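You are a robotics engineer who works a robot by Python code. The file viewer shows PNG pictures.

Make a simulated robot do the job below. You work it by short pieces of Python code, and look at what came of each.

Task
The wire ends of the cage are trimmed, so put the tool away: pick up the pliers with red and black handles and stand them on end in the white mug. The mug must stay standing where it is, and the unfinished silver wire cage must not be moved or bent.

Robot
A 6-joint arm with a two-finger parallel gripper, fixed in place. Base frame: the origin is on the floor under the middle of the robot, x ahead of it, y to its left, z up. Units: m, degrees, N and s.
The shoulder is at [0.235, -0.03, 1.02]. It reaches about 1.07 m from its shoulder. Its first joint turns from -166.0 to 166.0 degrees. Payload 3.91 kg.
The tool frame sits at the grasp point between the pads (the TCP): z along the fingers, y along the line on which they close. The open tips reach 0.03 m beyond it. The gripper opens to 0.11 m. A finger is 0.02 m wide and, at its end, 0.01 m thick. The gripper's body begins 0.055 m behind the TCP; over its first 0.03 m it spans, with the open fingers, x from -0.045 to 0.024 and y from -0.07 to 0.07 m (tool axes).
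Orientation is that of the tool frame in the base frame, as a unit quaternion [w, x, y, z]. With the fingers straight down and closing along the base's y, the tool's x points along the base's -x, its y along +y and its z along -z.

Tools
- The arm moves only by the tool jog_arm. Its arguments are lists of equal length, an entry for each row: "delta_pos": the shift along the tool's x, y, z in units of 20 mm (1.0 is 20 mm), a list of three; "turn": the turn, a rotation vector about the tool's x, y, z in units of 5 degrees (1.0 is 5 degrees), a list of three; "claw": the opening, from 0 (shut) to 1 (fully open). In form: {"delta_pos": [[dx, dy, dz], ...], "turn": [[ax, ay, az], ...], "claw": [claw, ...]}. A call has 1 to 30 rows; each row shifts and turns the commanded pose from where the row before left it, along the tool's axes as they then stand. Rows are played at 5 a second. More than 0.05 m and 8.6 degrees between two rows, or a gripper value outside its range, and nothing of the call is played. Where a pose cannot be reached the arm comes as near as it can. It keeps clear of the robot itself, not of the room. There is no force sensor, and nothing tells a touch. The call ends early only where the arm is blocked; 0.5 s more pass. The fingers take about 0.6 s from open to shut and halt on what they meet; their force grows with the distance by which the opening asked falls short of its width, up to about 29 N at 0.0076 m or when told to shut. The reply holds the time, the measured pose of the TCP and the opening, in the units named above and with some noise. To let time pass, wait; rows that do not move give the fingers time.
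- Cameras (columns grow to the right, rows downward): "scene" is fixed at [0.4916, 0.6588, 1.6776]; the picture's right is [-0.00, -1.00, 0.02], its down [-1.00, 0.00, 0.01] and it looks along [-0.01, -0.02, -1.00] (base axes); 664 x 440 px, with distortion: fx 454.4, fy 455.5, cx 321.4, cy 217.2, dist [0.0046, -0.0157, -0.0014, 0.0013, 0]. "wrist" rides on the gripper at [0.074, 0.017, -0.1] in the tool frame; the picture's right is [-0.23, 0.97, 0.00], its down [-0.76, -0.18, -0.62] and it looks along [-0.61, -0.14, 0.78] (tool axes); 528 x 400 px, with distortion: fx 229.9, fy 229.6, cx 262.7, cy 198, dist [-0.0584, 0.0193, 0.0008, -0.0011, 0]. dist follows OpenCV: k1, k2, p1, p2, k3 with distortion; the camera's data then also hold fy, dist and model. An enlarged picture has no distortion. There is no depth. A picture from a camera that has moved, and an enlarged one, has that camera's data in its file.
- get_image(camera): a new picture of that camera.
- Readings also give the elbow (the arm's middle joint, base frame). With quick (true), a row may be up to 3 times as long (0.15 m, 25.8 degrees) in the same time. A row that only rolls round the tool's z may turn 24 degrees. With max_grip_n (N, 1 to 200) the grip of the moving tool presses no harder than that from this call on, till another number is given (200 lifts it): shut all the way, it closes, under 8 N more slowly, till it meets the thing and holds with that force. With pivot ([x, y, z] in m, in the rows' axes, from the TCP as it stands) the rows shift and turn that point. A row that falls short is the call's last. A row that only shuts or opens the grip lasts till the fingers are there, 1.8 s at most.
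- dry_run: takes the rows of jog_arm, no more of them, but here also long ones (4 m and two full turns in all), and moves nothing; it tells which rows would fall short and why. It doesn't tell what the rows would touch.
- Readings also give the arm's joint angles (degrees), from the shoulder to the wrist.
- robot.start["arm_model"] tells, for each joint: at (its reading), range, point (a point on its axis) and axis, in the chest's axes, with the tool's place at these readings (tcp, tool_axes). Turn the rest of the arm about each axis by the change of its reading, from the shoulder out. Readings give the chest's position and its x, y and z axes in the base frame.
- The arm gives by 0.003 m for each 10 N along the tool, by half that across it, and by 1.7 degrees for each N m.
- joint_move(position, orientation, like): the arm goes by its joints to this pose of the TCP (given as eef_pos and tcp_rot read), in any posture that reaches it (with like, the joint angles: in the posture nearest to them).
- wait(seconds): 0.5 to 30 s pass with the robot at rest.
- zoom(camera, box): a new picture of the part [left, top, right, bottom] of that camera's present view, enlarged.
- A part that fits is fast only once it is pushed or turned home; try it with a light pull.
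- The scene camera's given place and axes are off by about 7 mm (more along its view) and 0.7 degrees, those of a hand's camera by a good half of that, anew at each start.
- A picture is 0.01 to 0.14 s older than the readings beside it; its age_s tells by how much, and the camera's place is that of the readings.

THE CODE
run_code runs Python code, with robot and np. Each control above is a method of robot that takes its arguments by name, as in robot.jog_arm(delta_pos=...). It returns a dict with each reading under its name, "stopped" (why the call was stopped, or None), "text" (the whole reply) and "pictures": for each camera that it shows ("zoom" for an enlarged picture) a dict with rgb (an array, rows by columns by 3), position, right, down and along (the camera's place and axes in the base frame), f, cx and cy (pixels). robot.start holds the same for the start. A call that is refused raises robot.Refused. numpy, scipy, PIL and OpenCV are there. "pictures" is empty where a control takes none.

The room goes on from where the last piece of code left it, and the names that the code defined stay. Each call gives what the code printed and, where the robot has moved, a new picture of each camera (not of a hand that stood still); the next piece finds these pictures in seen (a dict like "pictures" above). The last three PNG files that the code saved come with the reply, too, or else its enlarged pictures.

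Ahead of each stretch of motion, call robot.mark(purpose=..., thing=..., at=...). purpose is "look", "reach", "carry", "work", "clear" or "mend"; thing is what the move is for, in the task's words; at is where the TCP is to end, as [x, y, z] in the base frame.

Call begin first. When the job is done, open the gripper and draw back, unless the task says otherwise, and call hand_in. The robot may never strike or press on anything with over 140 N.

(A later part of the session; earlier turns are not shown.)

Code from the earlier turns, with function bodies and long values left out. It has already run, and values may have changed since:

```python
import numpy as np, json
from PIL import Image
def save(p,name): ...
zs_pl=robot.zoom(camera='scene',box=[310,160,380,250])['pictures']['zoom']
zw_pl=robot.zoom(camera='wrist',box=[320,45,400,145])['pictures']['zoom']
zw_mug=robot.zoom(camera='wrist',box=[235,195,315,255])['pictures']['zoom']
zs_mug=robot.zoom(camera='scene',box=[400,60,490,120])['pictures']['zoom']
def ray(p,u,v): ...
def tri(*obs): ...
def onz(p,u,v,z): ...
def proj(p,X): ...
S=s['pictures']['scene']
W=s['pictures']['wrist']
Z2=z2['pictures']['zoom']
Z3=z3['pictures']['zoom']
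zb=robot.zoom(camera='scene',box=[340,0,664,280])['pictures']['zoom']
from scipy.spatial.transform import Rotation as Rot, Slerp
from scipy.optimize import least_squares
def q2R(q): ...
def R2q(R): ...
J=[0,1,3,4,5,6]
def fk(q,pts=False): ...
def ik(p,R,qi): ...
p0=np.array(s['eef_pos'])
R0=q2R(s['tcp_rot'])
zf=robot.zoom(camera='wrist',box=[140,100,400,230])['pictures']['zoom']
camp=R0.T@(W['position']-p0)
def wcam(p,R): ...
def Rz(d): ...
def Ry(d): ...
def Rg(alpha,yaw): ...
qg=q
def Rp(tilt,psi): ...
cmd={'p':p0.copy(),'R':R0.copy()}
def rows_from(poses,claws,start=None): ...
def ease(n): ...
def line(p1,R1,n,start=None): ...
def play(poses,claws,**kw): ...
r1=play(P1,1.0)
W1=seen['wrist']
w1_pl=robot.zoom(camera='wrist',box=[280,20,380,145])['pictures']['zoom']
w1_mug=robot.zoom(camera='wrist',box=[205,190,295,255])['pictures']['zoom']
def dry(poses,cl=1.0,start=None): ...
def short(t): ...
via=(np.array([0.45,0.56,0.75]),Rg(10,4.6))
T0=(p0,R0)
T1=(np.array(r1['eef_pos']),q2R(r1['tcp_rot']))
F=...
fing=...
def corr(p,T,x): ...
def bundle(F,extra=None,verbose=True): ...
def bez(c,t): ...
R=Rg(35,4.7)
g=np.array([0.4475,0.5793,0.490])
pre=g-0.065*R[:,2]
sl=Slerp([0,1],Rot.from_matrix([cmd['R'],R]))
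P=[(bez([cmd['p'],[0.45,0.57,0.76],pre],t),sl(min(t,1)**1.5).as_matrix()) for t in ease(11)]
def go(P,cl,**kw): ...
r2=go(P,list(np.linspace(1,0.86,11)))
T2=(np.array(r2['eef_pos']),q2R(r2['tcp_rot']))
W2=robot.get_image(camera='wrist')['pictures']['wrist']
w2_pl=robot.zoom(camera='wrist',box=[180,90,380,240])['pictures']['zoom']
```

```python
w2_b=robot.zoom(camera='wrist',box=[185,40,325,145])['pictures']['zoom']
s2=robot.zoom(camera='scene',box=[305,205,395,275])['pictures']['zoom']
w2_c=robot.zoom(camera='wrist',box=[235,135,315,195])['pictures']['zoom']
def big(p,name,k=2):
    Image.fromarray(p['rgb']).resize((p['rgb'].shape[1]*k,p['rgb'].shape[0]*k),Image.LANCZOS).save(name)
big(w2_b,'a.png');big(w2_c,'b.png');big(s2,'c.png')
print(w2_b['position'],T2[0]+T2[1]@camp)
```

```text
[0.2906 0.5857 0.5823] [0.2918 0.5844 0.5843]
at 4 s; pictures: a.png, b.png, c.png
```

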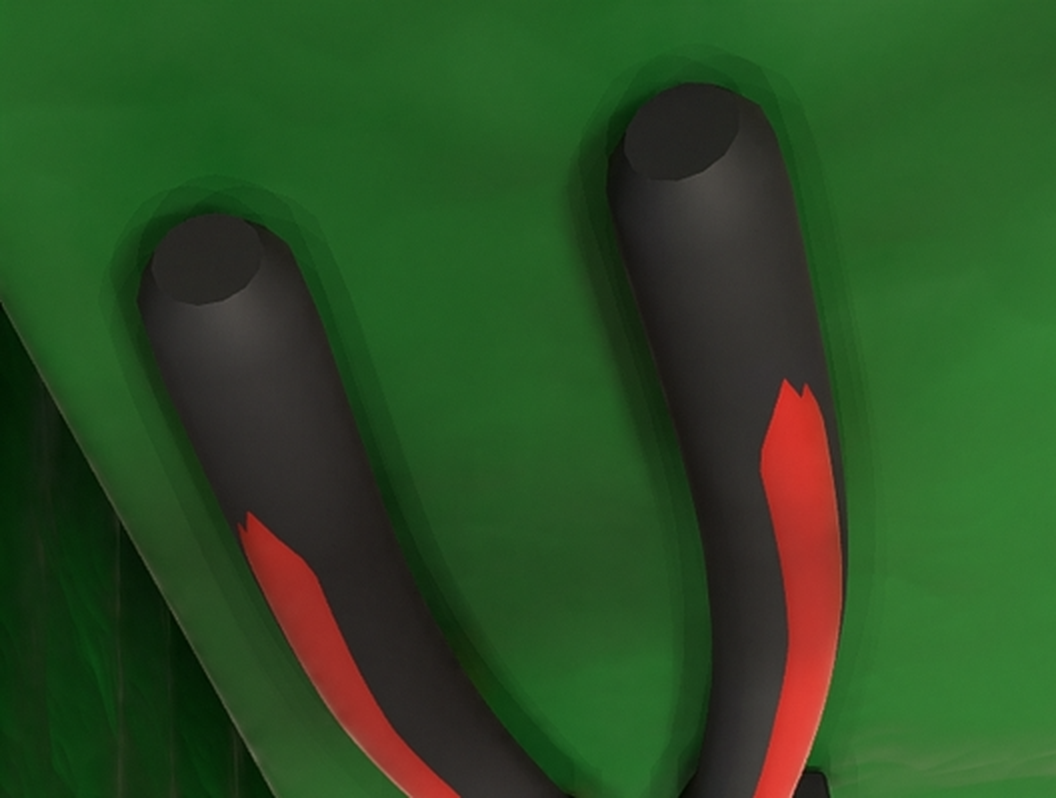

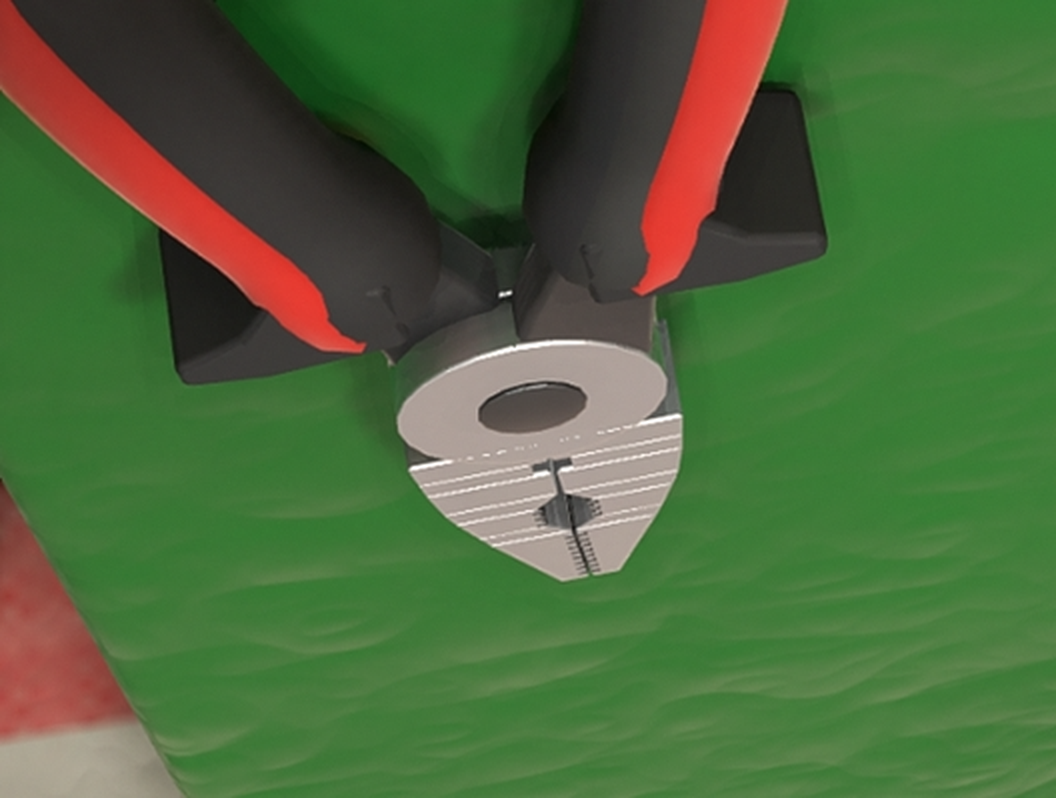

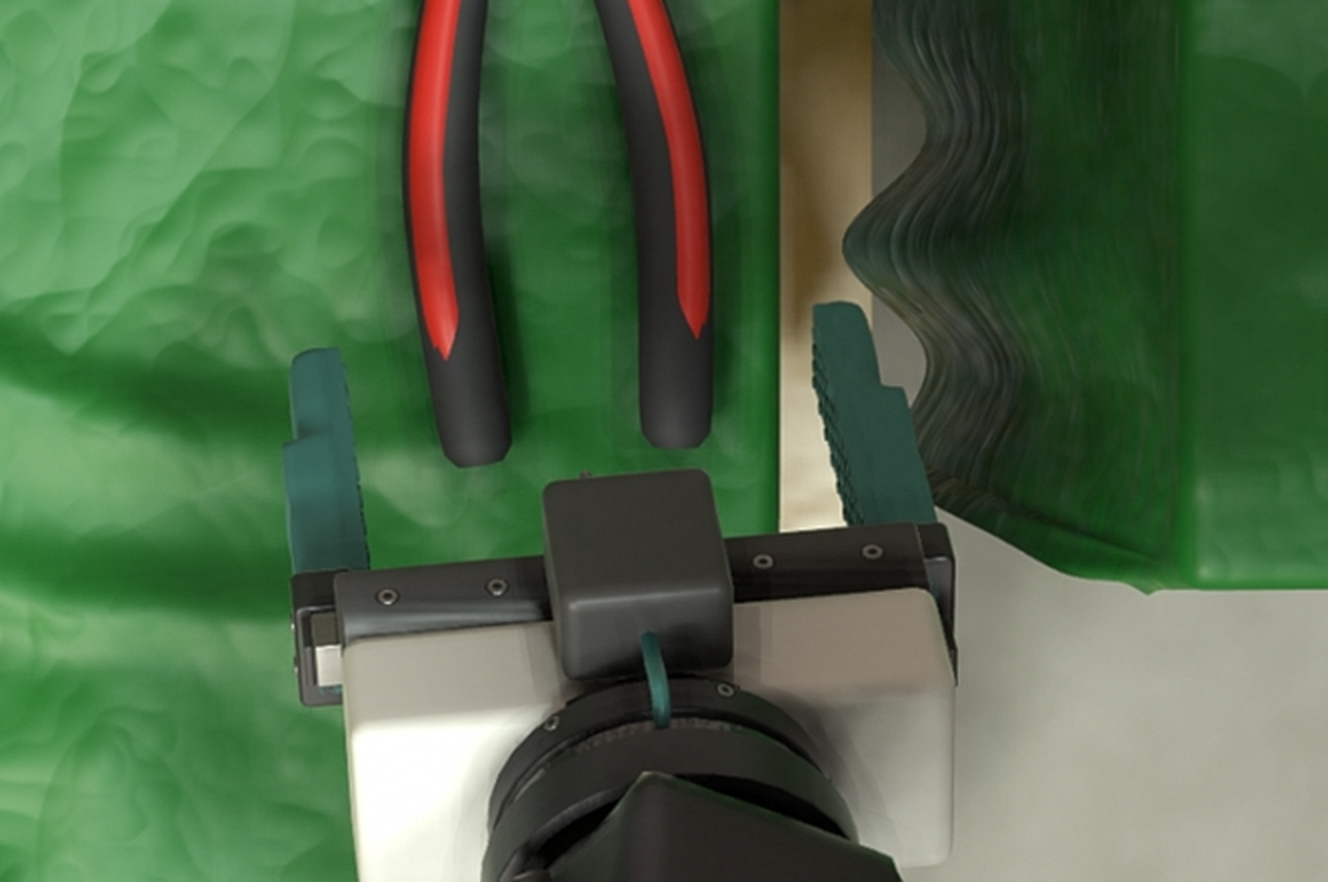

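```python
for i in range(3):
    gi=robot.get_image(camera='wrist');print({k:v for k,v in gi.items() if k not in('pictures',)},gi['pictures']['wrist']['position'],gi['pictures']['wrist']['along'])
for nm,c,T in(('W',W,T0),('W1',W1,T1),('w1_pl',w1_pl,T1),('W2',W2,T2),('w2b',w2_b,T2),('seen',seen['wrist'],T2)):
    print(nm,T[1].T@(c['position']-T[0]),T[1].T@c['along'],T[1].T@c['right'])
```

```text
{'stopped': None, 'text': 'taken', 'taken': ''} [0.2906 0.5857 0.5823] [ 0.9535 -0.0615 -0.295 ]
{'stopped': None, 'text': 'taken', 'taken': ''} [0.2906 0.5857 0.5823] [ 0.9535 -0.0615 -0.295 ]
{'stopped': None, 'text': 'taken', 'taken': ''} [0.2906 0.5857 0.5823] [ 0.9535 -0.0615 -0.295 ]
W [ 0.0712  0.0166 -0.102 ] [-0.6043 -0.1396  0.7845] [-0.2279  0.9737 -0.0022]
W1 [ 0.0732  0.0165 -0.1006] [-0.6079 -0.1391  0.7817] [-0.2245  0.9745 -0.0012]
w1_pl [ 0.0732  0.0165 -0.1006] [-0.6079 -0.1391  0.7817] [-0.2245  0.9745 -0.0012]
W2 [ 0.0732  0.018  -0.101 ] [-0.6047 -0.1406  0.784 ] [-0.2252  0.9742  0.0011]
w2b [ 0.0732  0.018  -0.101 ] [-0.6047 -0.1406  0.784 ] [-0.2252  0.9742  0.0011]
seen [ 0.0732  0.018  -0.101 ] [-0.6047 -0.1406  0.784 ] [-0.2252  0.9742  0.0011]
at 4 s; pictures: none, as the robot has not moved
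```

```python
h=lambda u,v:((u-.5)/2,(v-.5)/2)
F['Lred_end']+= [(w2_b,T2,*h(796,382))];F['Rred_end']+=[(w2_b,T2,*h(244,518))]
F['Lred_st']+=[(w2_c,T2,*h(641,291))];F['Rred_st']+=[(w2_c,T2,*h(362,348))]
F['pivot']+=[(w2_c,T2,*h(532,406))];F['tip']+=[(w2_c,T2,*h(591,576))]
F['Lcap']=[(zs_pl,None,283.5,401),(zw_pl,T0,279,53),(w1_pl,T1,299,33),(w2_b,T2,*h(682,131))]
F['Rcap']=[(zs_pl,None,361,394),(zw_pl,T0,190,85),(w1_pl,T1,215,61),(w2_b,T2,*h(207,258))]
F['Lguard_top']=[(zs_pl,None,254,176),(w1_pl,T1,312,265),(w2_c,T2,*h(826,246))]
F['Rguard_top']=[(zs_pl,None,356,167),(w1_pl,T1,222,288),(w2_c,T2,*h(181,378))]
F['pcorner']=[(S,None,358.5,67.5),(Z3,T0,253,357),(w2_pl,T2,211,333)]
sfing=[(T2,(-0.01,0.0475,0.03),s2,*h(342,349)),(T2,(-0.01,-0.0475,0.03),s2,*h(813,306))]
def bundle2(F,Ts,verbose=True):
    names=list(F);X0=[tri(*[(p,u,v) for p,T,u,v in F[n]])[0] for n in names];nT=len(Ts);b=12+6*nT
    def cc(p,T,x):
        if T is None: return corr(p,T,x)
        k=[i for i,t in enumerate(Ts) if t is T][0];y=x[:12].copy();y[6:12]+=x[12+6*k:18+6*k];return corr(p,T,y)
    def f(x):
        r=list(x[0:3]/np.array([.004,.004,.008]))+list(x[3:6]/np.radians(.45))+list(x[6:9]/.003)+list(x[9:12]/np.radians(.28))
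        for k in range(nT): r+=list(x[12+6*k:15+6*k]/.001)+list(x[15+6*k:18+6*k]/np.radians(.15))
        for i,n in enumerate(names):
            for p,T,u,v in F[n]:
                r+=list((proj(cc(p,T,x),x[b+3*i:b+3+3*i])-[u,v])/p['f']/(0.0006 if T is None else 0.002))
        for X,u,v in fing:
            r+=list((proj(cc(zf,T0,x),p0+R0@np.array(X))-(np.array([u,v])-.5)/2)/zf['f']/0.005)
        for T,X,p,u,v in sfing:
            r+=list((proj(corr(p,None,x),T[0]+T[1]@np.array(X))-[u,v])/p['f']/0.0012)
        return np.array(r)
    o=least_squares(f,np.r_[np.zeros(b),np.ravel(X0)],x_scale=0.01,loss='soft_l1')
    C=np.sqrt(np.diag(np.linalg.inv(o.jac.T@o.jac)))
    pts={n:o.x[b+3*i:b+3+3*i] for i,n in enumerate(names)}
    if verbose:
        print('cost',o.cost,'n',len(o.fun),'max',np.abs(o.fun).max());print('scene',o.x[:3],np.degrees(o.x[3:6]),'wrist',o.x[6:9],np.degrees(o.x[9:12]))
        for i,n in enumerate(names): print(n,pts[n],'+-',C[b+3*i:b+3+3*i])
    return o.x,pts,(lambda p,T:cc(p,T,o.x))
cal,pts,CC=bundle2(F,[T0,T1,T2])
# guard thickness and handle silhouette
for nm,uv in(('Lguard_top',h(797,92)),('Rguard_top',h(161,232))):
    o_,d_=ray(CC(w2_c,T2),*uv);X=pts[nm];t=((X-o_)[:2]@d_[:2])/(d_[:2]@d_[:2]);print(nm,'bottom',o_+t*d_)
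for nm,uvs in(('Lcap',[h(690,84),h(672,180)]),('Rcap',[h(214,214),h(198,304)])):
  for uv in uvs:
    o_,d_=ray(CC(w2_b,T2),*uv);X=pts[nm];t=((X-o_)[0])/(d_[0]);print(nm,'cap edge',o_+t*d_)
# table edge from wrist + scene
for uv in (h(0,298),h(272,797)):
    o_,d_=ray(CC(w2_b,T2),*uv)
    for z in(0.455,0.46,0.465):
        X=o_+d_*(z-o_[2])/d_[2];print(z,X,proj(CC(s2,None),X)*2+.5)
```

```text
cost 10.565729419614085 n 130 max 1.9372148613825537
scene [-0.0009  0.0003 -0.0004] [ 0.1536  0.3839 -0.3095] wrist [ 0.0006 -0.0013  0.0048] [ 0.3279 -0.2152  0.0505]
Lred_end [0.4244 0.6052 0.4631] +- [0.0012 0.001  0.002 ]
Rred_end [0.4285 0.5509 0.4633] +- [0.0011 0.0009 0.0019]
Lred_st [0.5273 0.5988 0.4629] +- [0.0013 0.0012 0.0021]
Rred_st [0.5289 0.5726 0.4626] +- [0.0013 0.0012 0.0021]
pivot [0.5517 0.5875 0.4604] +- [0.0014 0.0012 0.0022]
tip [0.6039 0.5916 0.4579] +- [0.0015 0.0013 0.0023]
mugrim [0.7913 0.3448 0.559 ] +- [0.0028 0.0022 0.0034]
corner [0.8643 0.4449 0.463 ] +- [0.0031 0.0022 0.0039]
Lcap [0.4017 0.597  0.4562] +- [0.0011 0.0009 0.0022]
Rcap [0.4056 0.5551 0.4553] +- [0.0011 0.0009 0.002 ]
Lguard_top [0.5253 0.6135 0.4624] +- [0.0013 0.0011 0.0021]
Rguard_top [0.5298 0.5576 0.4622] +- [0.0013 0.0011 0.0021]
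pcorner [0.8697 0.5322 0.4478] +- [0.0029 0.0022 0.0035]
Lguard_top bottom [0.5253 0.6137 0.4477]
Rguard_top bottom [0.5297 0.5575 0.448 ]
Lcap cap edge [0.4017 0.5982 0.4514]
Lcap cap edge [0.4017 0.5953 0.461 ]
Rcap cap edge [0.4056 0.5561 0.4506]
Rcap cap edge [0.4056 0.554  0.46  ]
0.455 [0.4057 0.5364 0.455 ] [761.94   444.8475]
0.46 [0.4011 0.5384 0.46  ] [755.2341 467.969 ]
0.465 [0.3966 0.5403 0.465 ] [748.4737 491.279 ]
0.455 [0.4927 0.5352 0.455 ] [765.8723  38.173 ]
0.46 [0.4846 0.5372 0.46  ] [759.0138  76.2785]
0.465 [0.4765 0.5392 0.465 ] [752.0999 114.6911]
at 4 s; pictures: none, as the robot has not moved
```

```python
tip=pts['tip'].copy();endm=(pts['Lcap']+pts['Rcap'])/2;tip[2]=endm[2]=0.4555
ax=(tip-endm);L=np.linalg.norm(ax);ax/=L;lat=np.cross([0,0,1],ax)
print(L,ax,np.degrees(np.arctan2(ax[1],ax[0])),np.degrees(np.arctan2(*(pts['Lguard_top']-pts['Rguard_top'])[[0,1]])))
c=CC(zs_pl,None);img=zs_pl['rgb'].astype(np.float32)
from scipy.ndimage import map_coordinates
ng=img[...,1]-np.maximum(img[...,0],img[...,2])
for sdist in np.arange(0.0,0.205,0.005):
    ys=np.arange(-0.04,0.04,0.0002);uv=np.array([proj(c,tip-ax*sdist+lat*y) for y in ys])
    val=map_coordinates(ng,[uv[:,1],uv[:,0]],order=1);m=val<15
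    if m.any(): print(round(sdist,3),round(ys[m].min(),4),round(ys[m].max(),4),round(ys[m].max()-ys[m].min(),4))
```

```text
0.20083982053616037 [0.997  0.0777 0.    ] 4.455042198850003 -4.562327014552104
0.0 -0.003 0.003 0.006
0.005 -0.005 0.005 0.01
0.01 -0.0068 0.0064 0.0132
0.015 -0.0084 0.008 0.0164
0.02 -0.0098 0.0094 0.0192
0.025 -0.0112 0.0106 0.0218
0.03 -0.0124 0.0118 0.0242
0.035 -0.0132 0.0126 0.0258
0.04 -0.0136 0.013 0.0266
0.045 -0.0114 0.0108 0.0222
0.05 -0.013 0.0124 0.0254
0.055 -0.0128 0.0122 0.025
0.06 -0.0124 0.012 0.0244
0.065 -0.0132 0.0136 0.0268
0.07 -0.0202 0.018 0.0382
0.075 -0.0282 0.0276 0.0558
0.08 -0.024 0.0234 0.0474
0.085 -0.0218 0.0212 0.043
0.09 -0.0226 0.022 0.0446
0.095 -0.0242 0.0236 0.0478
0.1 -0.0256 0.025 0.0506
0.105 -0.027 0.0264 0.0534
0.11 -0.0284 0.0278 0.0562
0.115 -0.0294 0.0288 0.0582
0.12 -0.0304 0.03 0.0604
0.125 -0.0312 0.0308 0.062
0.13 -0.032 0.0314 0.0634
0.135 -0.0326 0.032 0.0646
0.14 -0.033 0.0324 0.0654
0.145 -0.033 0.0326 0.0656
0.15 -0.033 0.0326 0.0656
0.155 -0.0328 0.0324 0.0652
0.16 -0.0326 0.0322 0.0648
0.165 -0.0322 0.0318 0.064
0.17 -0.0318 0.0314 0.0632
0.175 -0.0312 0.0308 0.062
0.18 -0.0306 0.0302 0.0608
0.185 -0.0302 0.0298 0.06
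0.19 -0.0296 0.0294 0.059
0.195 -0.0288 0.0286 0.0574
0.2 -0.0264 0.026 0.0524
at 4 s; pictures: none, as the robot has not moved
```

```python
R=Rg(35,4.5)
corner=tip-0.1454*ax;corner[2]=0.4498
g=corner-0.01*R[:,0]-0.03*R[:,2];print(g)
robot.mark(purpose='reach',thing='pliers with red and black handles',at=g.tolist())
r3=go(line(g,R,6),list(np.linspace(0.84,0.78,6)))
T3=(np.array(r3['eef_pos']),q2R(r3['tcp_rot']))
w3=robot.zoom(camera='wrist',box=[170,90,370,240])['pictures']['zoom']
s3=robot.zoom(camera='scene',box=[300,190,390,260])['pictures']['zoom']
big(w3,'a.png');big(s3,'b.png')
```

```text
[0.4499 0.5796 0.4801]
stopped None pos [0.449  0.5801 0.4806] err [-0.0009  0.0005  0.0005] rot err [ 0.14  0.06 -0.01] open 0.0901 q [-80.8, 81.4, 0.0, 80.0, -76.7, 34.8, 147.4]
at 6 s; pictures: scene, wrist, a.png, b.png
```

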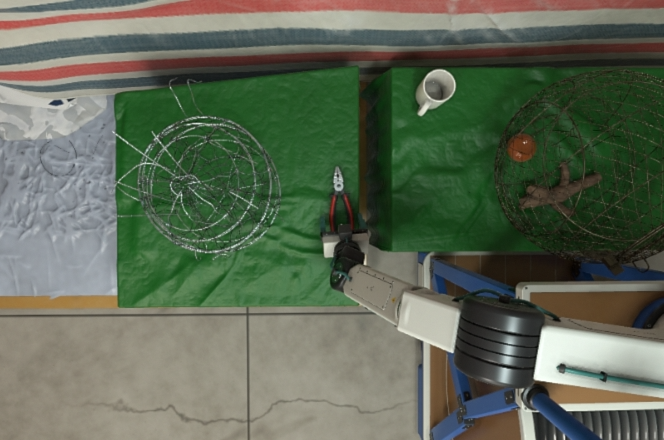

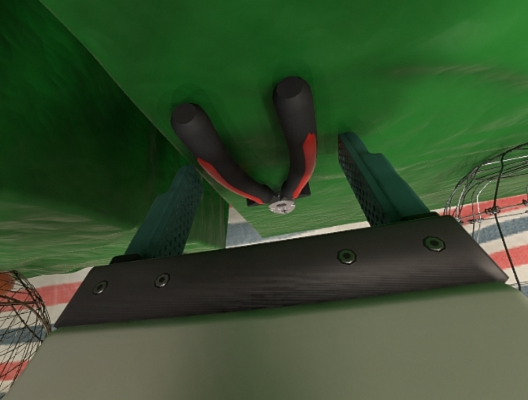

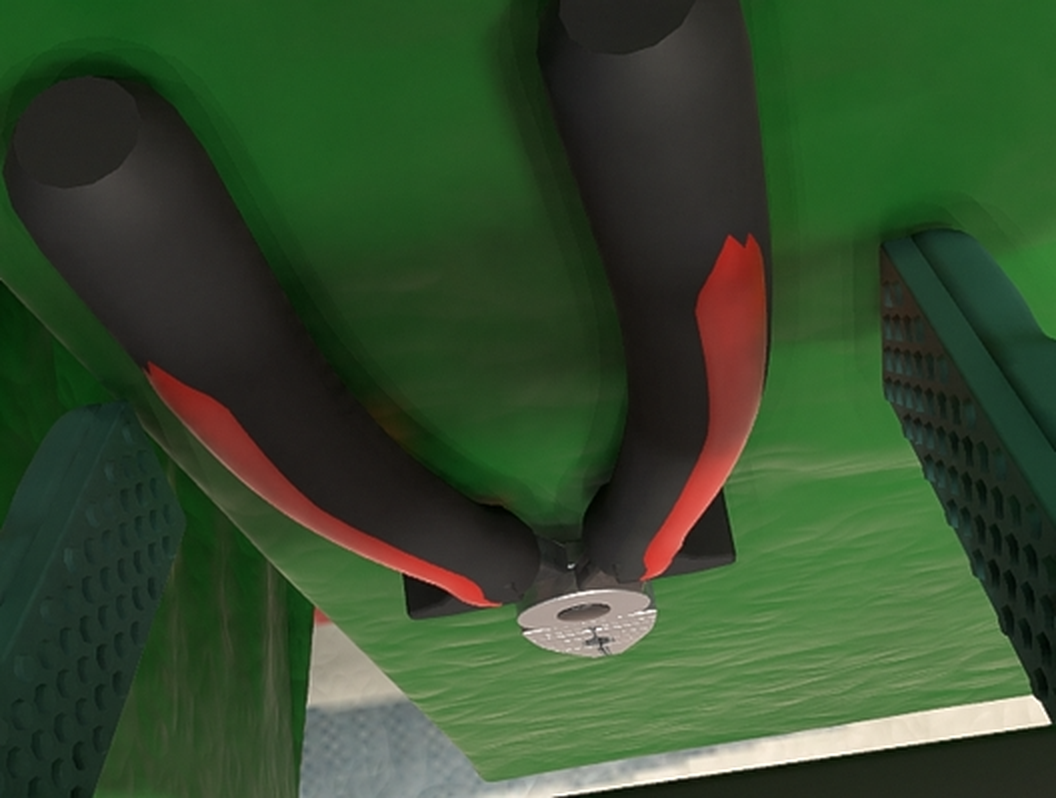

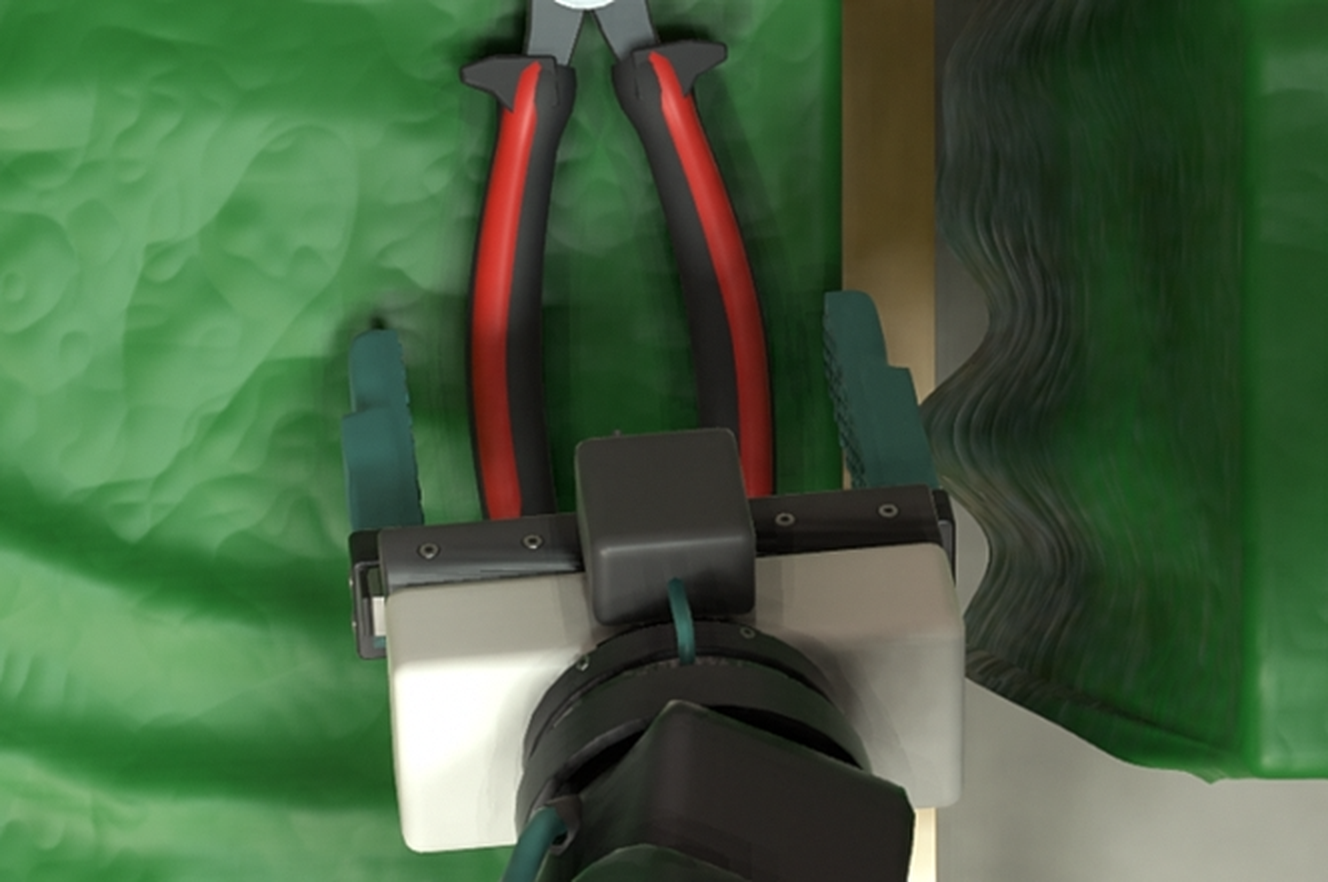

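```python
F['Lred_end']+= [(w3,T3,*h(738,236))];F['Rred_end']+=[(w3,T3,*h(146,368))]
F['Lred_st']+=[(w3,T3,*h(643,578))];F['Rred_st']+=[(w3,T3,*h(500,604))]
F['pivot']+=[(w3,T3,*h(583,611))];F['tip']+=[(w3,T3,*h(607,655))]
F['Rcap']+=[(w3,T3,*h(76,131))]
F['Lguard_top']+=[(w3,T3,*h(734,560))];F['Rguard_top']+=[(w3,T3,*h(410,617))]
F['pcorner']+=[(w3,T3,*h(487,781))]
cal,pts,CC=bundle2(F,[T0,T1,T2,T3])
c=CC(w3,T3)
for uv,y in((h(882,243),0.044),(h(884,399),0.044),(h(130,402),-0.044),(h(185,520),-0.044)):
    o_,d_=ray(c,*uv);ot=T3[1].T@(o_-T3[0]);dt=T3[1].T@d_;X=ot+dt*(y-ot[1])/dt[1];print(X,T3[0]+T3[1]@X)
for n in('Lcap','Rcap','tip','pivot','Lred_end','Rred_end'): print(n,T3[1].T@(pts[n]-T3[0]))
```

```text
cost 13.695598237314151 n 156 max 1.7469918461541467
scene [-0.0011  0.0003 -0.0001] [ 0.1412  0.358  -0.3016] wrist [ 0.001  -0.0011  0.0045] [ 0.4026 -0.2894  0.0447]
Lred_end [0.4249 0.605  0.4627] +- [0.0011 0.0008 0.0016]
Rred_end [0.4288 0.5506 0.4632] +- [0.001  0.0008 0.0016]
Lred_st [0.5277 0.5982 0.4628] +- [0.0012 0.001  0.0017]
Rred_st [0.5294 0.5729 0.4628] +- [0.0012 0.001  0.0017]
pivot [0.5521 0.5872 0.4605] +- [0.0013 0.001  0.0018]
tip [0.6042 0.5913 0.4582] +- [0.0014 0.0012 0.0019]
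mugrim [0.7915 0.3448 0.56  ] +- [0.0026 0.0021 0.0032]
corner [0.8645 0.4448 0.464 ] +- [0.0029 0.0021 0.0036]
Lcap [0.402  0.5968 0.456 ] +- [0.0011 0.0009 0.0018]
Rcap [0.4059 0.5548 0.4554] +- [0.001  0.0008 0.0016]
Lguard_top [0.5257 0.6132 0.4626] +- [0.0012 0.001  0.0017]
Rguard_top [0.5301 0.5574 0.4625] +- [0.0012 0.001  0.0017]
pcorner [0.8698 0.5323 0.4491] +- [0.0025 0.002  0.0029]
[0.0138 0.044  0.0248] [0.4484 0.6243 0.4524]
[-0.0063  0.044   0.0259] [0.4655 0.6256 0.4631]
[ 0.0116 -0.044   0.029 ] [0.4596 0.5369 0.4501]
[-0.0061 -0.044   0.0285] [0.4737 0.538  0.4606]
Lcap [ 0.0514  0.0202 -0.0058]
Rcap [ 0.0513 -0.0219 -0.0052]
tip [-0.1147 -0.001   0.1075]
pivot [-0.0732 -0.001   0.0757]
Lred_end [0.0284 0.0267 0.0021]
Rred_end [ 0.0283 -0.0278  0.0013]
at 6 s; pictures: none, as the robot has not moved
```

```python
g2=cmd['p']+np.array([0.0005,0,-0.0018])
robot.mark(purpose='reach',thing='pliers with red and black handles',at=g2.tolist())
r4=go([(g2,cmd['R'])]*3,[0.70,0.0,0.0])
T4=(np.array(r4['eef_pos']),q2R(r4['tcp_rot']))
w4=robot.zoom(camera='wrist',box=[160,70,380,235])['pictures']['zoom']
big(w4,'a.png')
```

```text
stopped None pos [0.4487 0.5805 0.4805] err [-0.0017  0.0009  0.0022] rot err [ 0.07  0.06 -0.15] open 0.0631 q [-80.8, 81.5, 0.0, 79.7, -76.1, 34.9, 146.9]
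at 7 s; pictures: scene, wrist, a.png
```

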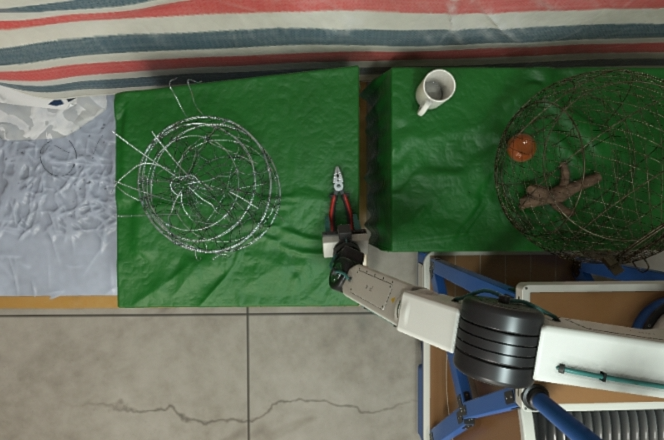

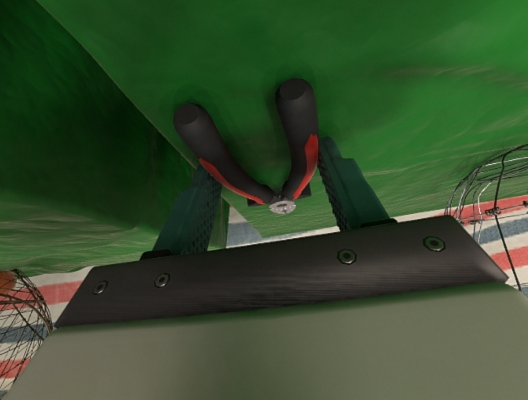

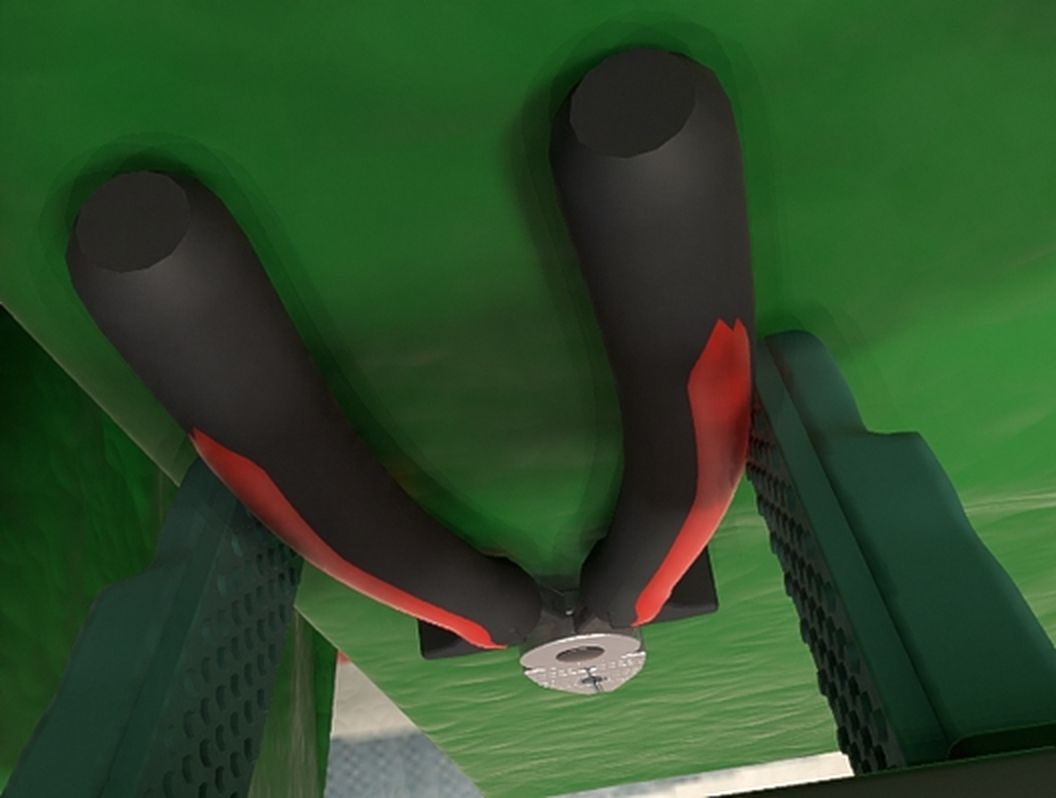

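```python
# pliers in the tool frame
tipT=T4[1].T@(np.array([0.6042,0.5913,0.4555])-T4[0]); axT=T4[1].T@ax
print(tipT,axT)
def Rc(theta,phi): return Rz(phi)@Ry(theta)@Rg(35,0)
def pose_tip(tp,theta,phi):
    R=Rc(theta,phi);return (np.array(tp,float)-R@tipT,R)
tp0=cmd['p']+cmd['R']@tipT;print(tp0)
P=[]
for t in ease(11):
    P.append(pose_tip(tp0+np.array([0.01*t*t,0,0.006*min(1,t*5)+0.03*t**3]),58*t,4.5+14*t*t))
print(P[-1][0])
robot.mark(purpose='carry',thing='pliers with red and black handles',at=P[-1][0].tolist())
r5=go(P,0.0)
T5=(np.array(r5['eef_pos']),q2R(r5['tcp_rot']))
w5=robot.zoom(camera='wrist',box=[160,70,380,235])['pictures']['zoom']
big(w5,'a.png')
```

```text
[-0.1134 -0.0011  0.1098] [-0.8196  0.0018  0.5729]
[0.6059 0.5908 0.4534]
[0.5572 0.5723 0.6348]
stopped None pos [0.5577 0.5712 0.632 ] err [ 0.0005 -0.0011 -0.0028] rot err [ 0.45  0.1  -0.04] open 0.0631 q [-57.4, 72.3, 0.0, 65.5, 16.6, 61.2, 28.3]
at 10 s; pictures: scene, wrist, a.png
```

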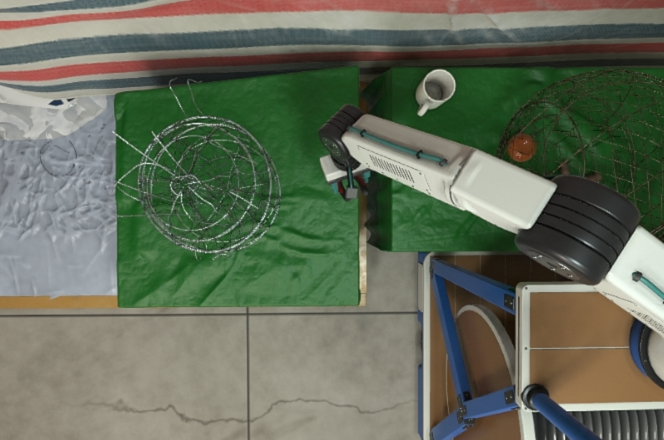

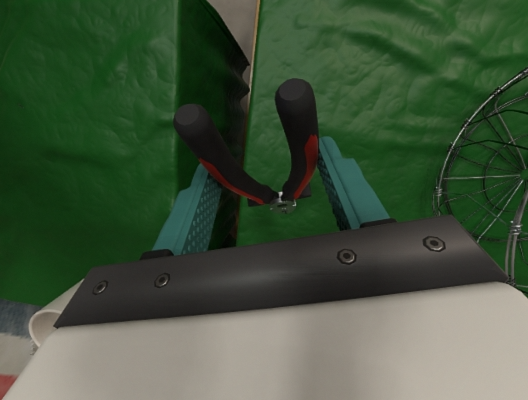

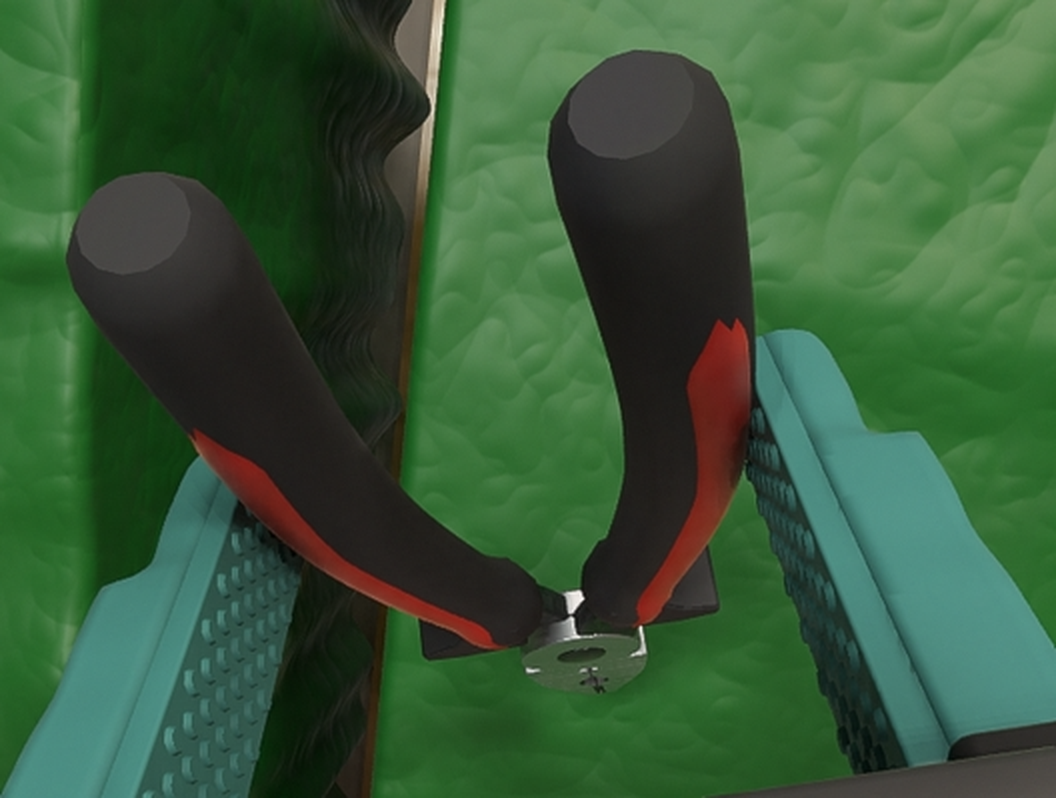

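```python
def xz(a,b):
    (o1,d1),(o2,d2)=a,b;t=np.linalg.solve(np.c_[d1[[0,2]],-d2[[0,2]]],(o2-o1)[[0,2]]);return o1+t[0]*d1,o2+t[1]*d2
print('tarp blue/white',xz(ray(CC(w1_mug,T1),390,236),ray(CC(zb,None),280,97)))
print('tarp white/red',xz(ray(CC(w2_pl,T2),400,359),ray(CC(zb,None),150,87)))
# mug fit: rim outer silhouette + base
def circ(cx,cy,z,r,n=360):
    a=np.linspace(0,2*np.pi,n,endpoint=False);return np.c_[cx+r*np.cos(a),cy+r*np.sin(a),np.full(n,z)]
obs=[('ro',CC(zs_mug,None),[(171,190),(409,186),(292,68),(290,309)]),
     ('ri',CC(zs_mug,None),[(183,190),(398,186),(292,79),(290,297)]),
     ('ro',CC(w1_mug,T1),[(146,265),(323,262),(235,310),(235,218)]),
     ('ri',CC(w1_mug,T1),[(154,265),(315,262),(235,225)]),
     ('bo',CC(zs_mug,None),[(116,258),(222,360),(135,318)]),
     ('bo',CC(w1_mug,T1),[(232,58),(180,74),(161,98),(300,80)]),
     ('bo',CC(zw_mug,T0),[(258,136),(200,155),(180,183)]),
     ('fl',CC(zs_mug,None),[(215,158),(260,167),(298,200),(315,245),(308,292)])]
def dist_to(c,C,uv):
    Pp=np.array([proj(c,X) for X in C]);A=Pp;B=np.roll(Pp,-1,0);uv=np.array(uv,float)
    t=np.clip(((uv-A)*(B-A)).sum(1)/((B-A)**2).sum(1),0,1);dd=np.linalg.norm(A+t[:,None]*(B-A)-uv,axis=1);k=dd.argmin()
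    sg=np.sign(np.linalg.norm(uv-Pp.mean(0))-np.linalg.norm(A[k]+t[k]*(B-A)[k]-Pp.mean(0)));return sg*dd[k]
def fm(x):
    cx,cy,zr,ro,ri,zb_,rb,zf_,rf=x;r=[]
    for k,c,uvs in obs:
        C={'ro':circ(cx,cy,zr-.001,ro,60),'ri':circ(cx,cy,zr-.001,ri,60),'bo':circ(cx,cy,zb_,rb,60),'fl':circ(cx,cy,zf_,rf,60)}[k]
        r+=[dist_to(c,C,uv) for uv in uvs]
    return np.array(r)
om=least_squares(fm,[0.7915,0.3448,0.56,0.041,0.037,0.464,0.039,0.47,0.035],x_scale=0.01);print(om.x,om.fun.round(1))
```

```text
tarp blue/white (array([0.867 , 0.4074, 0.5092]), array([0.867 , 0.3708, 0.5092]))
tarp white/red (array([0.8862, 0.7115, 0.4995]), array([0.8862, 0.5825, 0.4995]))
[0.7911 0.345  0.5626 0.04   0.0361 0.4706 0.0378 0.472  0.0344] [ 0.5 -0.7 -0.6  0.9  0.  -0.2 -0.   0.4  0.5 -0.8 -0.2  0.3  1.1 -0.3
 -1.8 -0.1 -1.2  0.7  0.2 -0.7 -0.4 -0.7 -0.4  1.3  1.5  1.4  0.5 -0.6
 -0.6 -0.7]
at 10 s; pictures: none, as the robot has not moved
```

```python
def up(p,box,k,name,gain=1.0):
    im=Image.fromarray(np.clip(p['rgb']*gain,0,255).astype(np.uint8)).crop(box);im.resize((im.width*k,im.height*k),Image.LANCZOS).save(name)
up(W2,(0,130,528,400),3,'a.png',1.3)
zt=robot.zoom(camera='scene',box=[220,0,664,130])['pictures']['zoom']
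up(S,(0,0,664,130),2,'b.png',1.3)
up(W1,(0,130,528,400),3,'c.png',1.3)
```

```text
at 10 s; pictures: a.png, b.png, c.png
```

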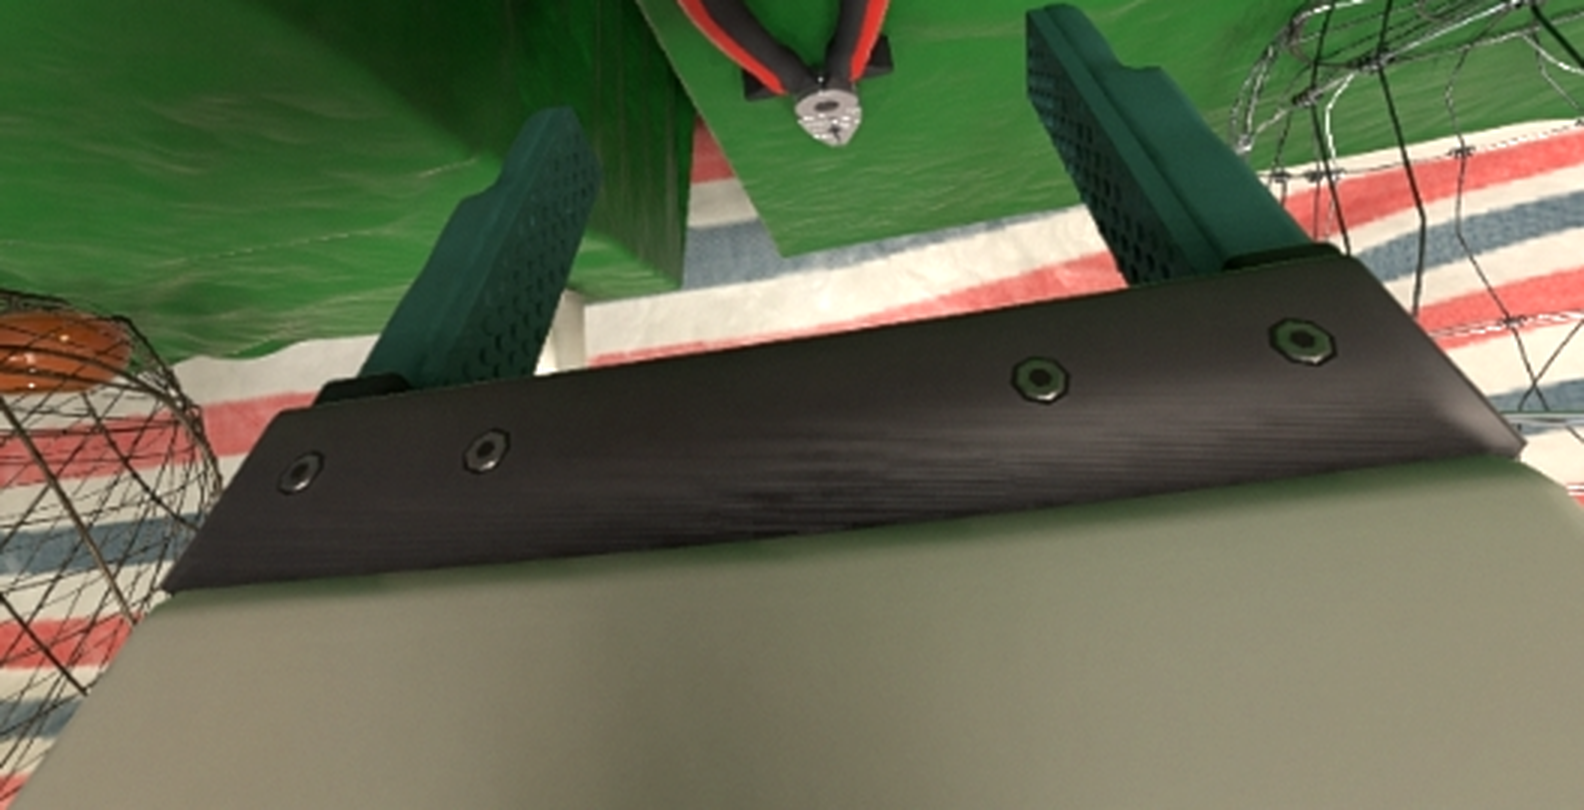

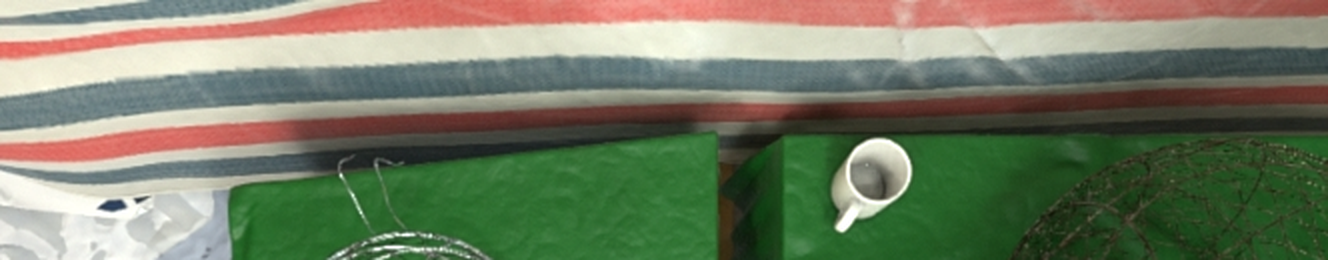

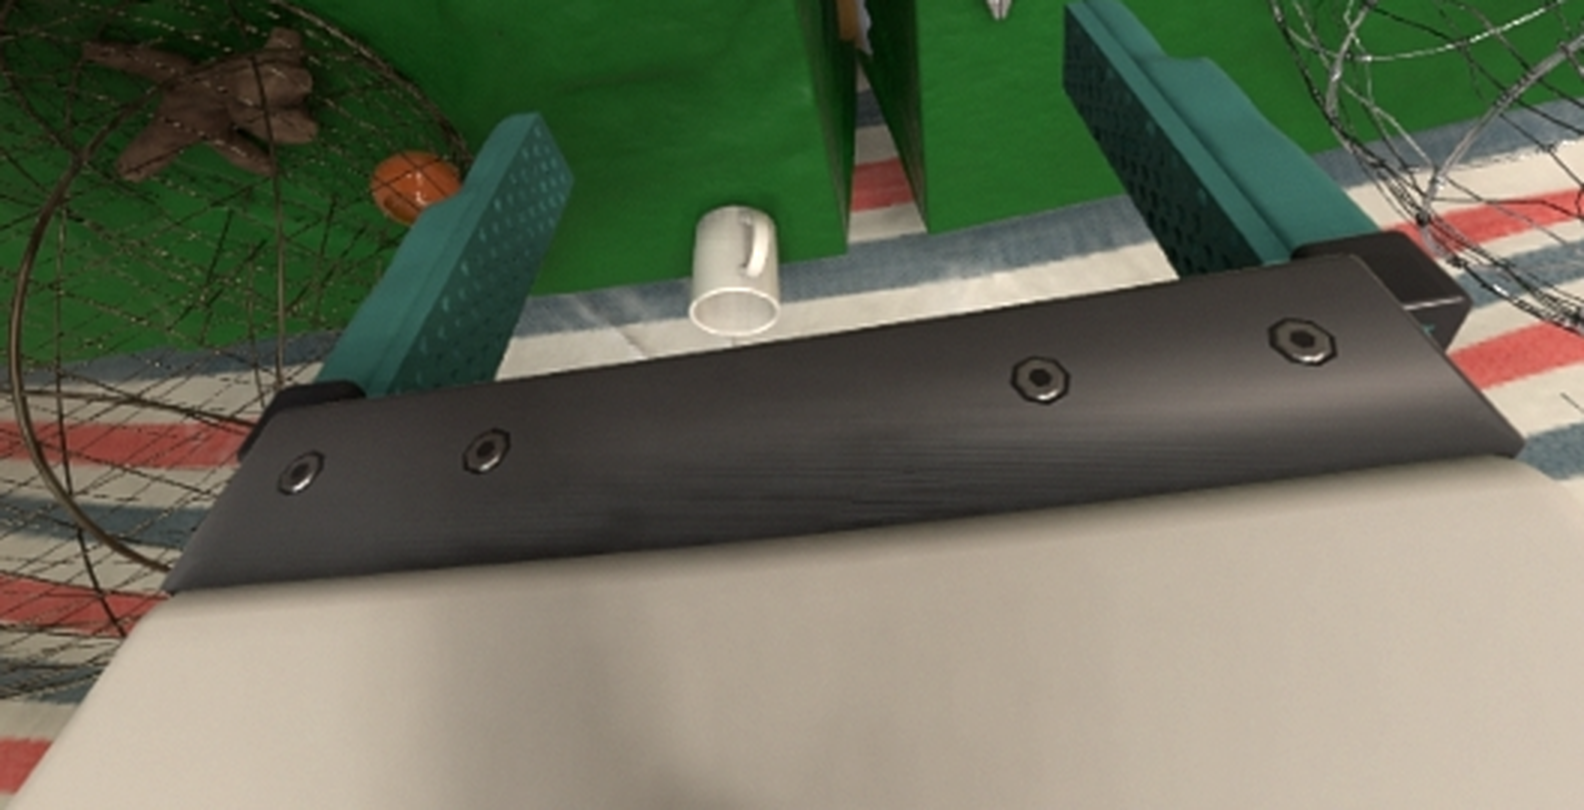

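```python
print('tarp blue/white',xz(ray(CC(w1_mug,T1),390,236),ray(CC(S,None),400,30.5)))
print('tarp white/red',xz(ray(CC(w2_pl,T2),400,359),ray(CC(S,None),300,12)))
print('tarp white/red at mug',xz(ray(CC(W2,T2),200,130+355/3),ray(CC(S,None),440,11)))
M=np.array([0.7911,0.345]);zr=0.5626
def target(psi,lean,ztip,tipoff):
    hd=np.array([np.cos(np.radians(psi)),np.sin(np.radians(psi))])
    return np.r_[M+tipoff*hd,ztip],90-lean,psi+180
tp5=cmd['p']+cmd['R']@tipT
for psi in(-90,-75,-60):
    tp1,th,ph=target(psi,7,zr+0.03,-0.002)
    P=[]
    for t in ease(16):
        P.append(pose_tip(bez([tp5,tp5+[0.01,-0.01,0.10],[0.72,0.45,0.62],tp1],t),58+(th-58)*min(1,t*1.4),18.5+(ph-18.5)*t))
    P2=P+[pose_tip(np.r_[tp1[:2],0.472],th,ph)]
    q=np.array(r5['joint angles'])[J];Q=[]
    for p,R in P2: q,e=ik(p,R,q);Q.append(q)
    print(psi,dry(P2,0.0),P[-1][0],Q[-2].round(),Q[-1].round(),fk(Q[-1],True)[2][2],fk(Q[-1],True)[2][4],np.abs(np.diff(Q[:-1],axis=0)).max(0).round())
```

```text
tarp blue/white (array([0.9701, 0.3954, 0.4448]), array([0.9701, 0.4191, 0.4448]))
tarp white/red (array([1.0019, 0.7363, 0.4841]), array([1.0019, 0.6876, 0.4841]))
tarp white/red at mug (array([1.0007, 0.3179, 0.4951]), array([1.0007, 0.3248, 0.4951]))
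-90 every row is in reach [0.79   0.3527 0.7504] [-44.  69.  61. -32.  88. -33.] [-44.  83.  51. -33.  85. -31.] [0.546  0.2699 1.0348] [0.7901 0.5051 0.7669] [1. 3. 5. 5. 5. 6.]
-75 every row is in reach [0.7881 0.3521 0.7504] [-46.  65.  71. -41.  78. -38.] [-46.  78.  62. -41.  74. -35.] [0.5341 0.2782 1.0697] [0.7487 0.4994 0.7669] [1. 3. 6. 6. 5. 6.]
-60 every row is in reach [0.7863 0.3511 0.7504] [-47.  61.  80. -50.  68. -41.] [-47.  74.  72. -52.  64. -36.] [0.5236 0.2816 1.1004] [0.7102 0.4831 0.7669] [1. 3. 7. 6. 6. 7.]
at 10 s; pictures: scene, wrist
```

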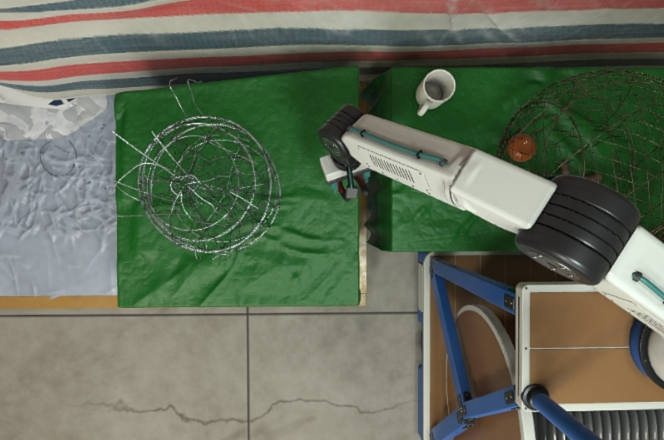

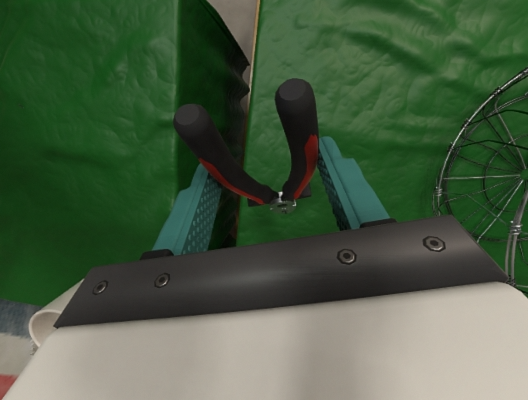

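```python
psi=-80
tp1,th,ph=target(psi,7,zr+0.025,-0.002)
P=[]
for t in ease(16):
    P.append(pose_tip(bez([tp5,tp5+[0.01,-0.01,0.10],[0.73,0.44,0.62],tp1],t),58+(th-58)*min(1,t*1.4),18.5+(ph-18.5)*t))
robot.mark(purpose='carry',thing='pliers with red and black handles',at=P[-1][0].tolist())
r6=go(P,0.0)
T6=(np.array(r6['eef_pos']),q2R(r6['tcp_rot']))
w6=robot.zoom(camera='wrist',box=[160,70,380,235])['pictures']['zoom']
w6m=robot.zoom(camera='wrist',box=[210,150,350,255])['pictures']['zoom']
big(w6,'a.png');big(w6m,'b.png')
```

```text
stopped None pos [0.7883 0.3522 0.7415] err [-0.0004 -0.0002 -0.0039] rot err [ 0.3  -0.08 -0.27] open 0.0 q [-45.2, 67.2, 0.0, 67.0, -37.8, 80.8, -36.2]
at 13 s; pictures: scene, wrist, a.png, b.png
```

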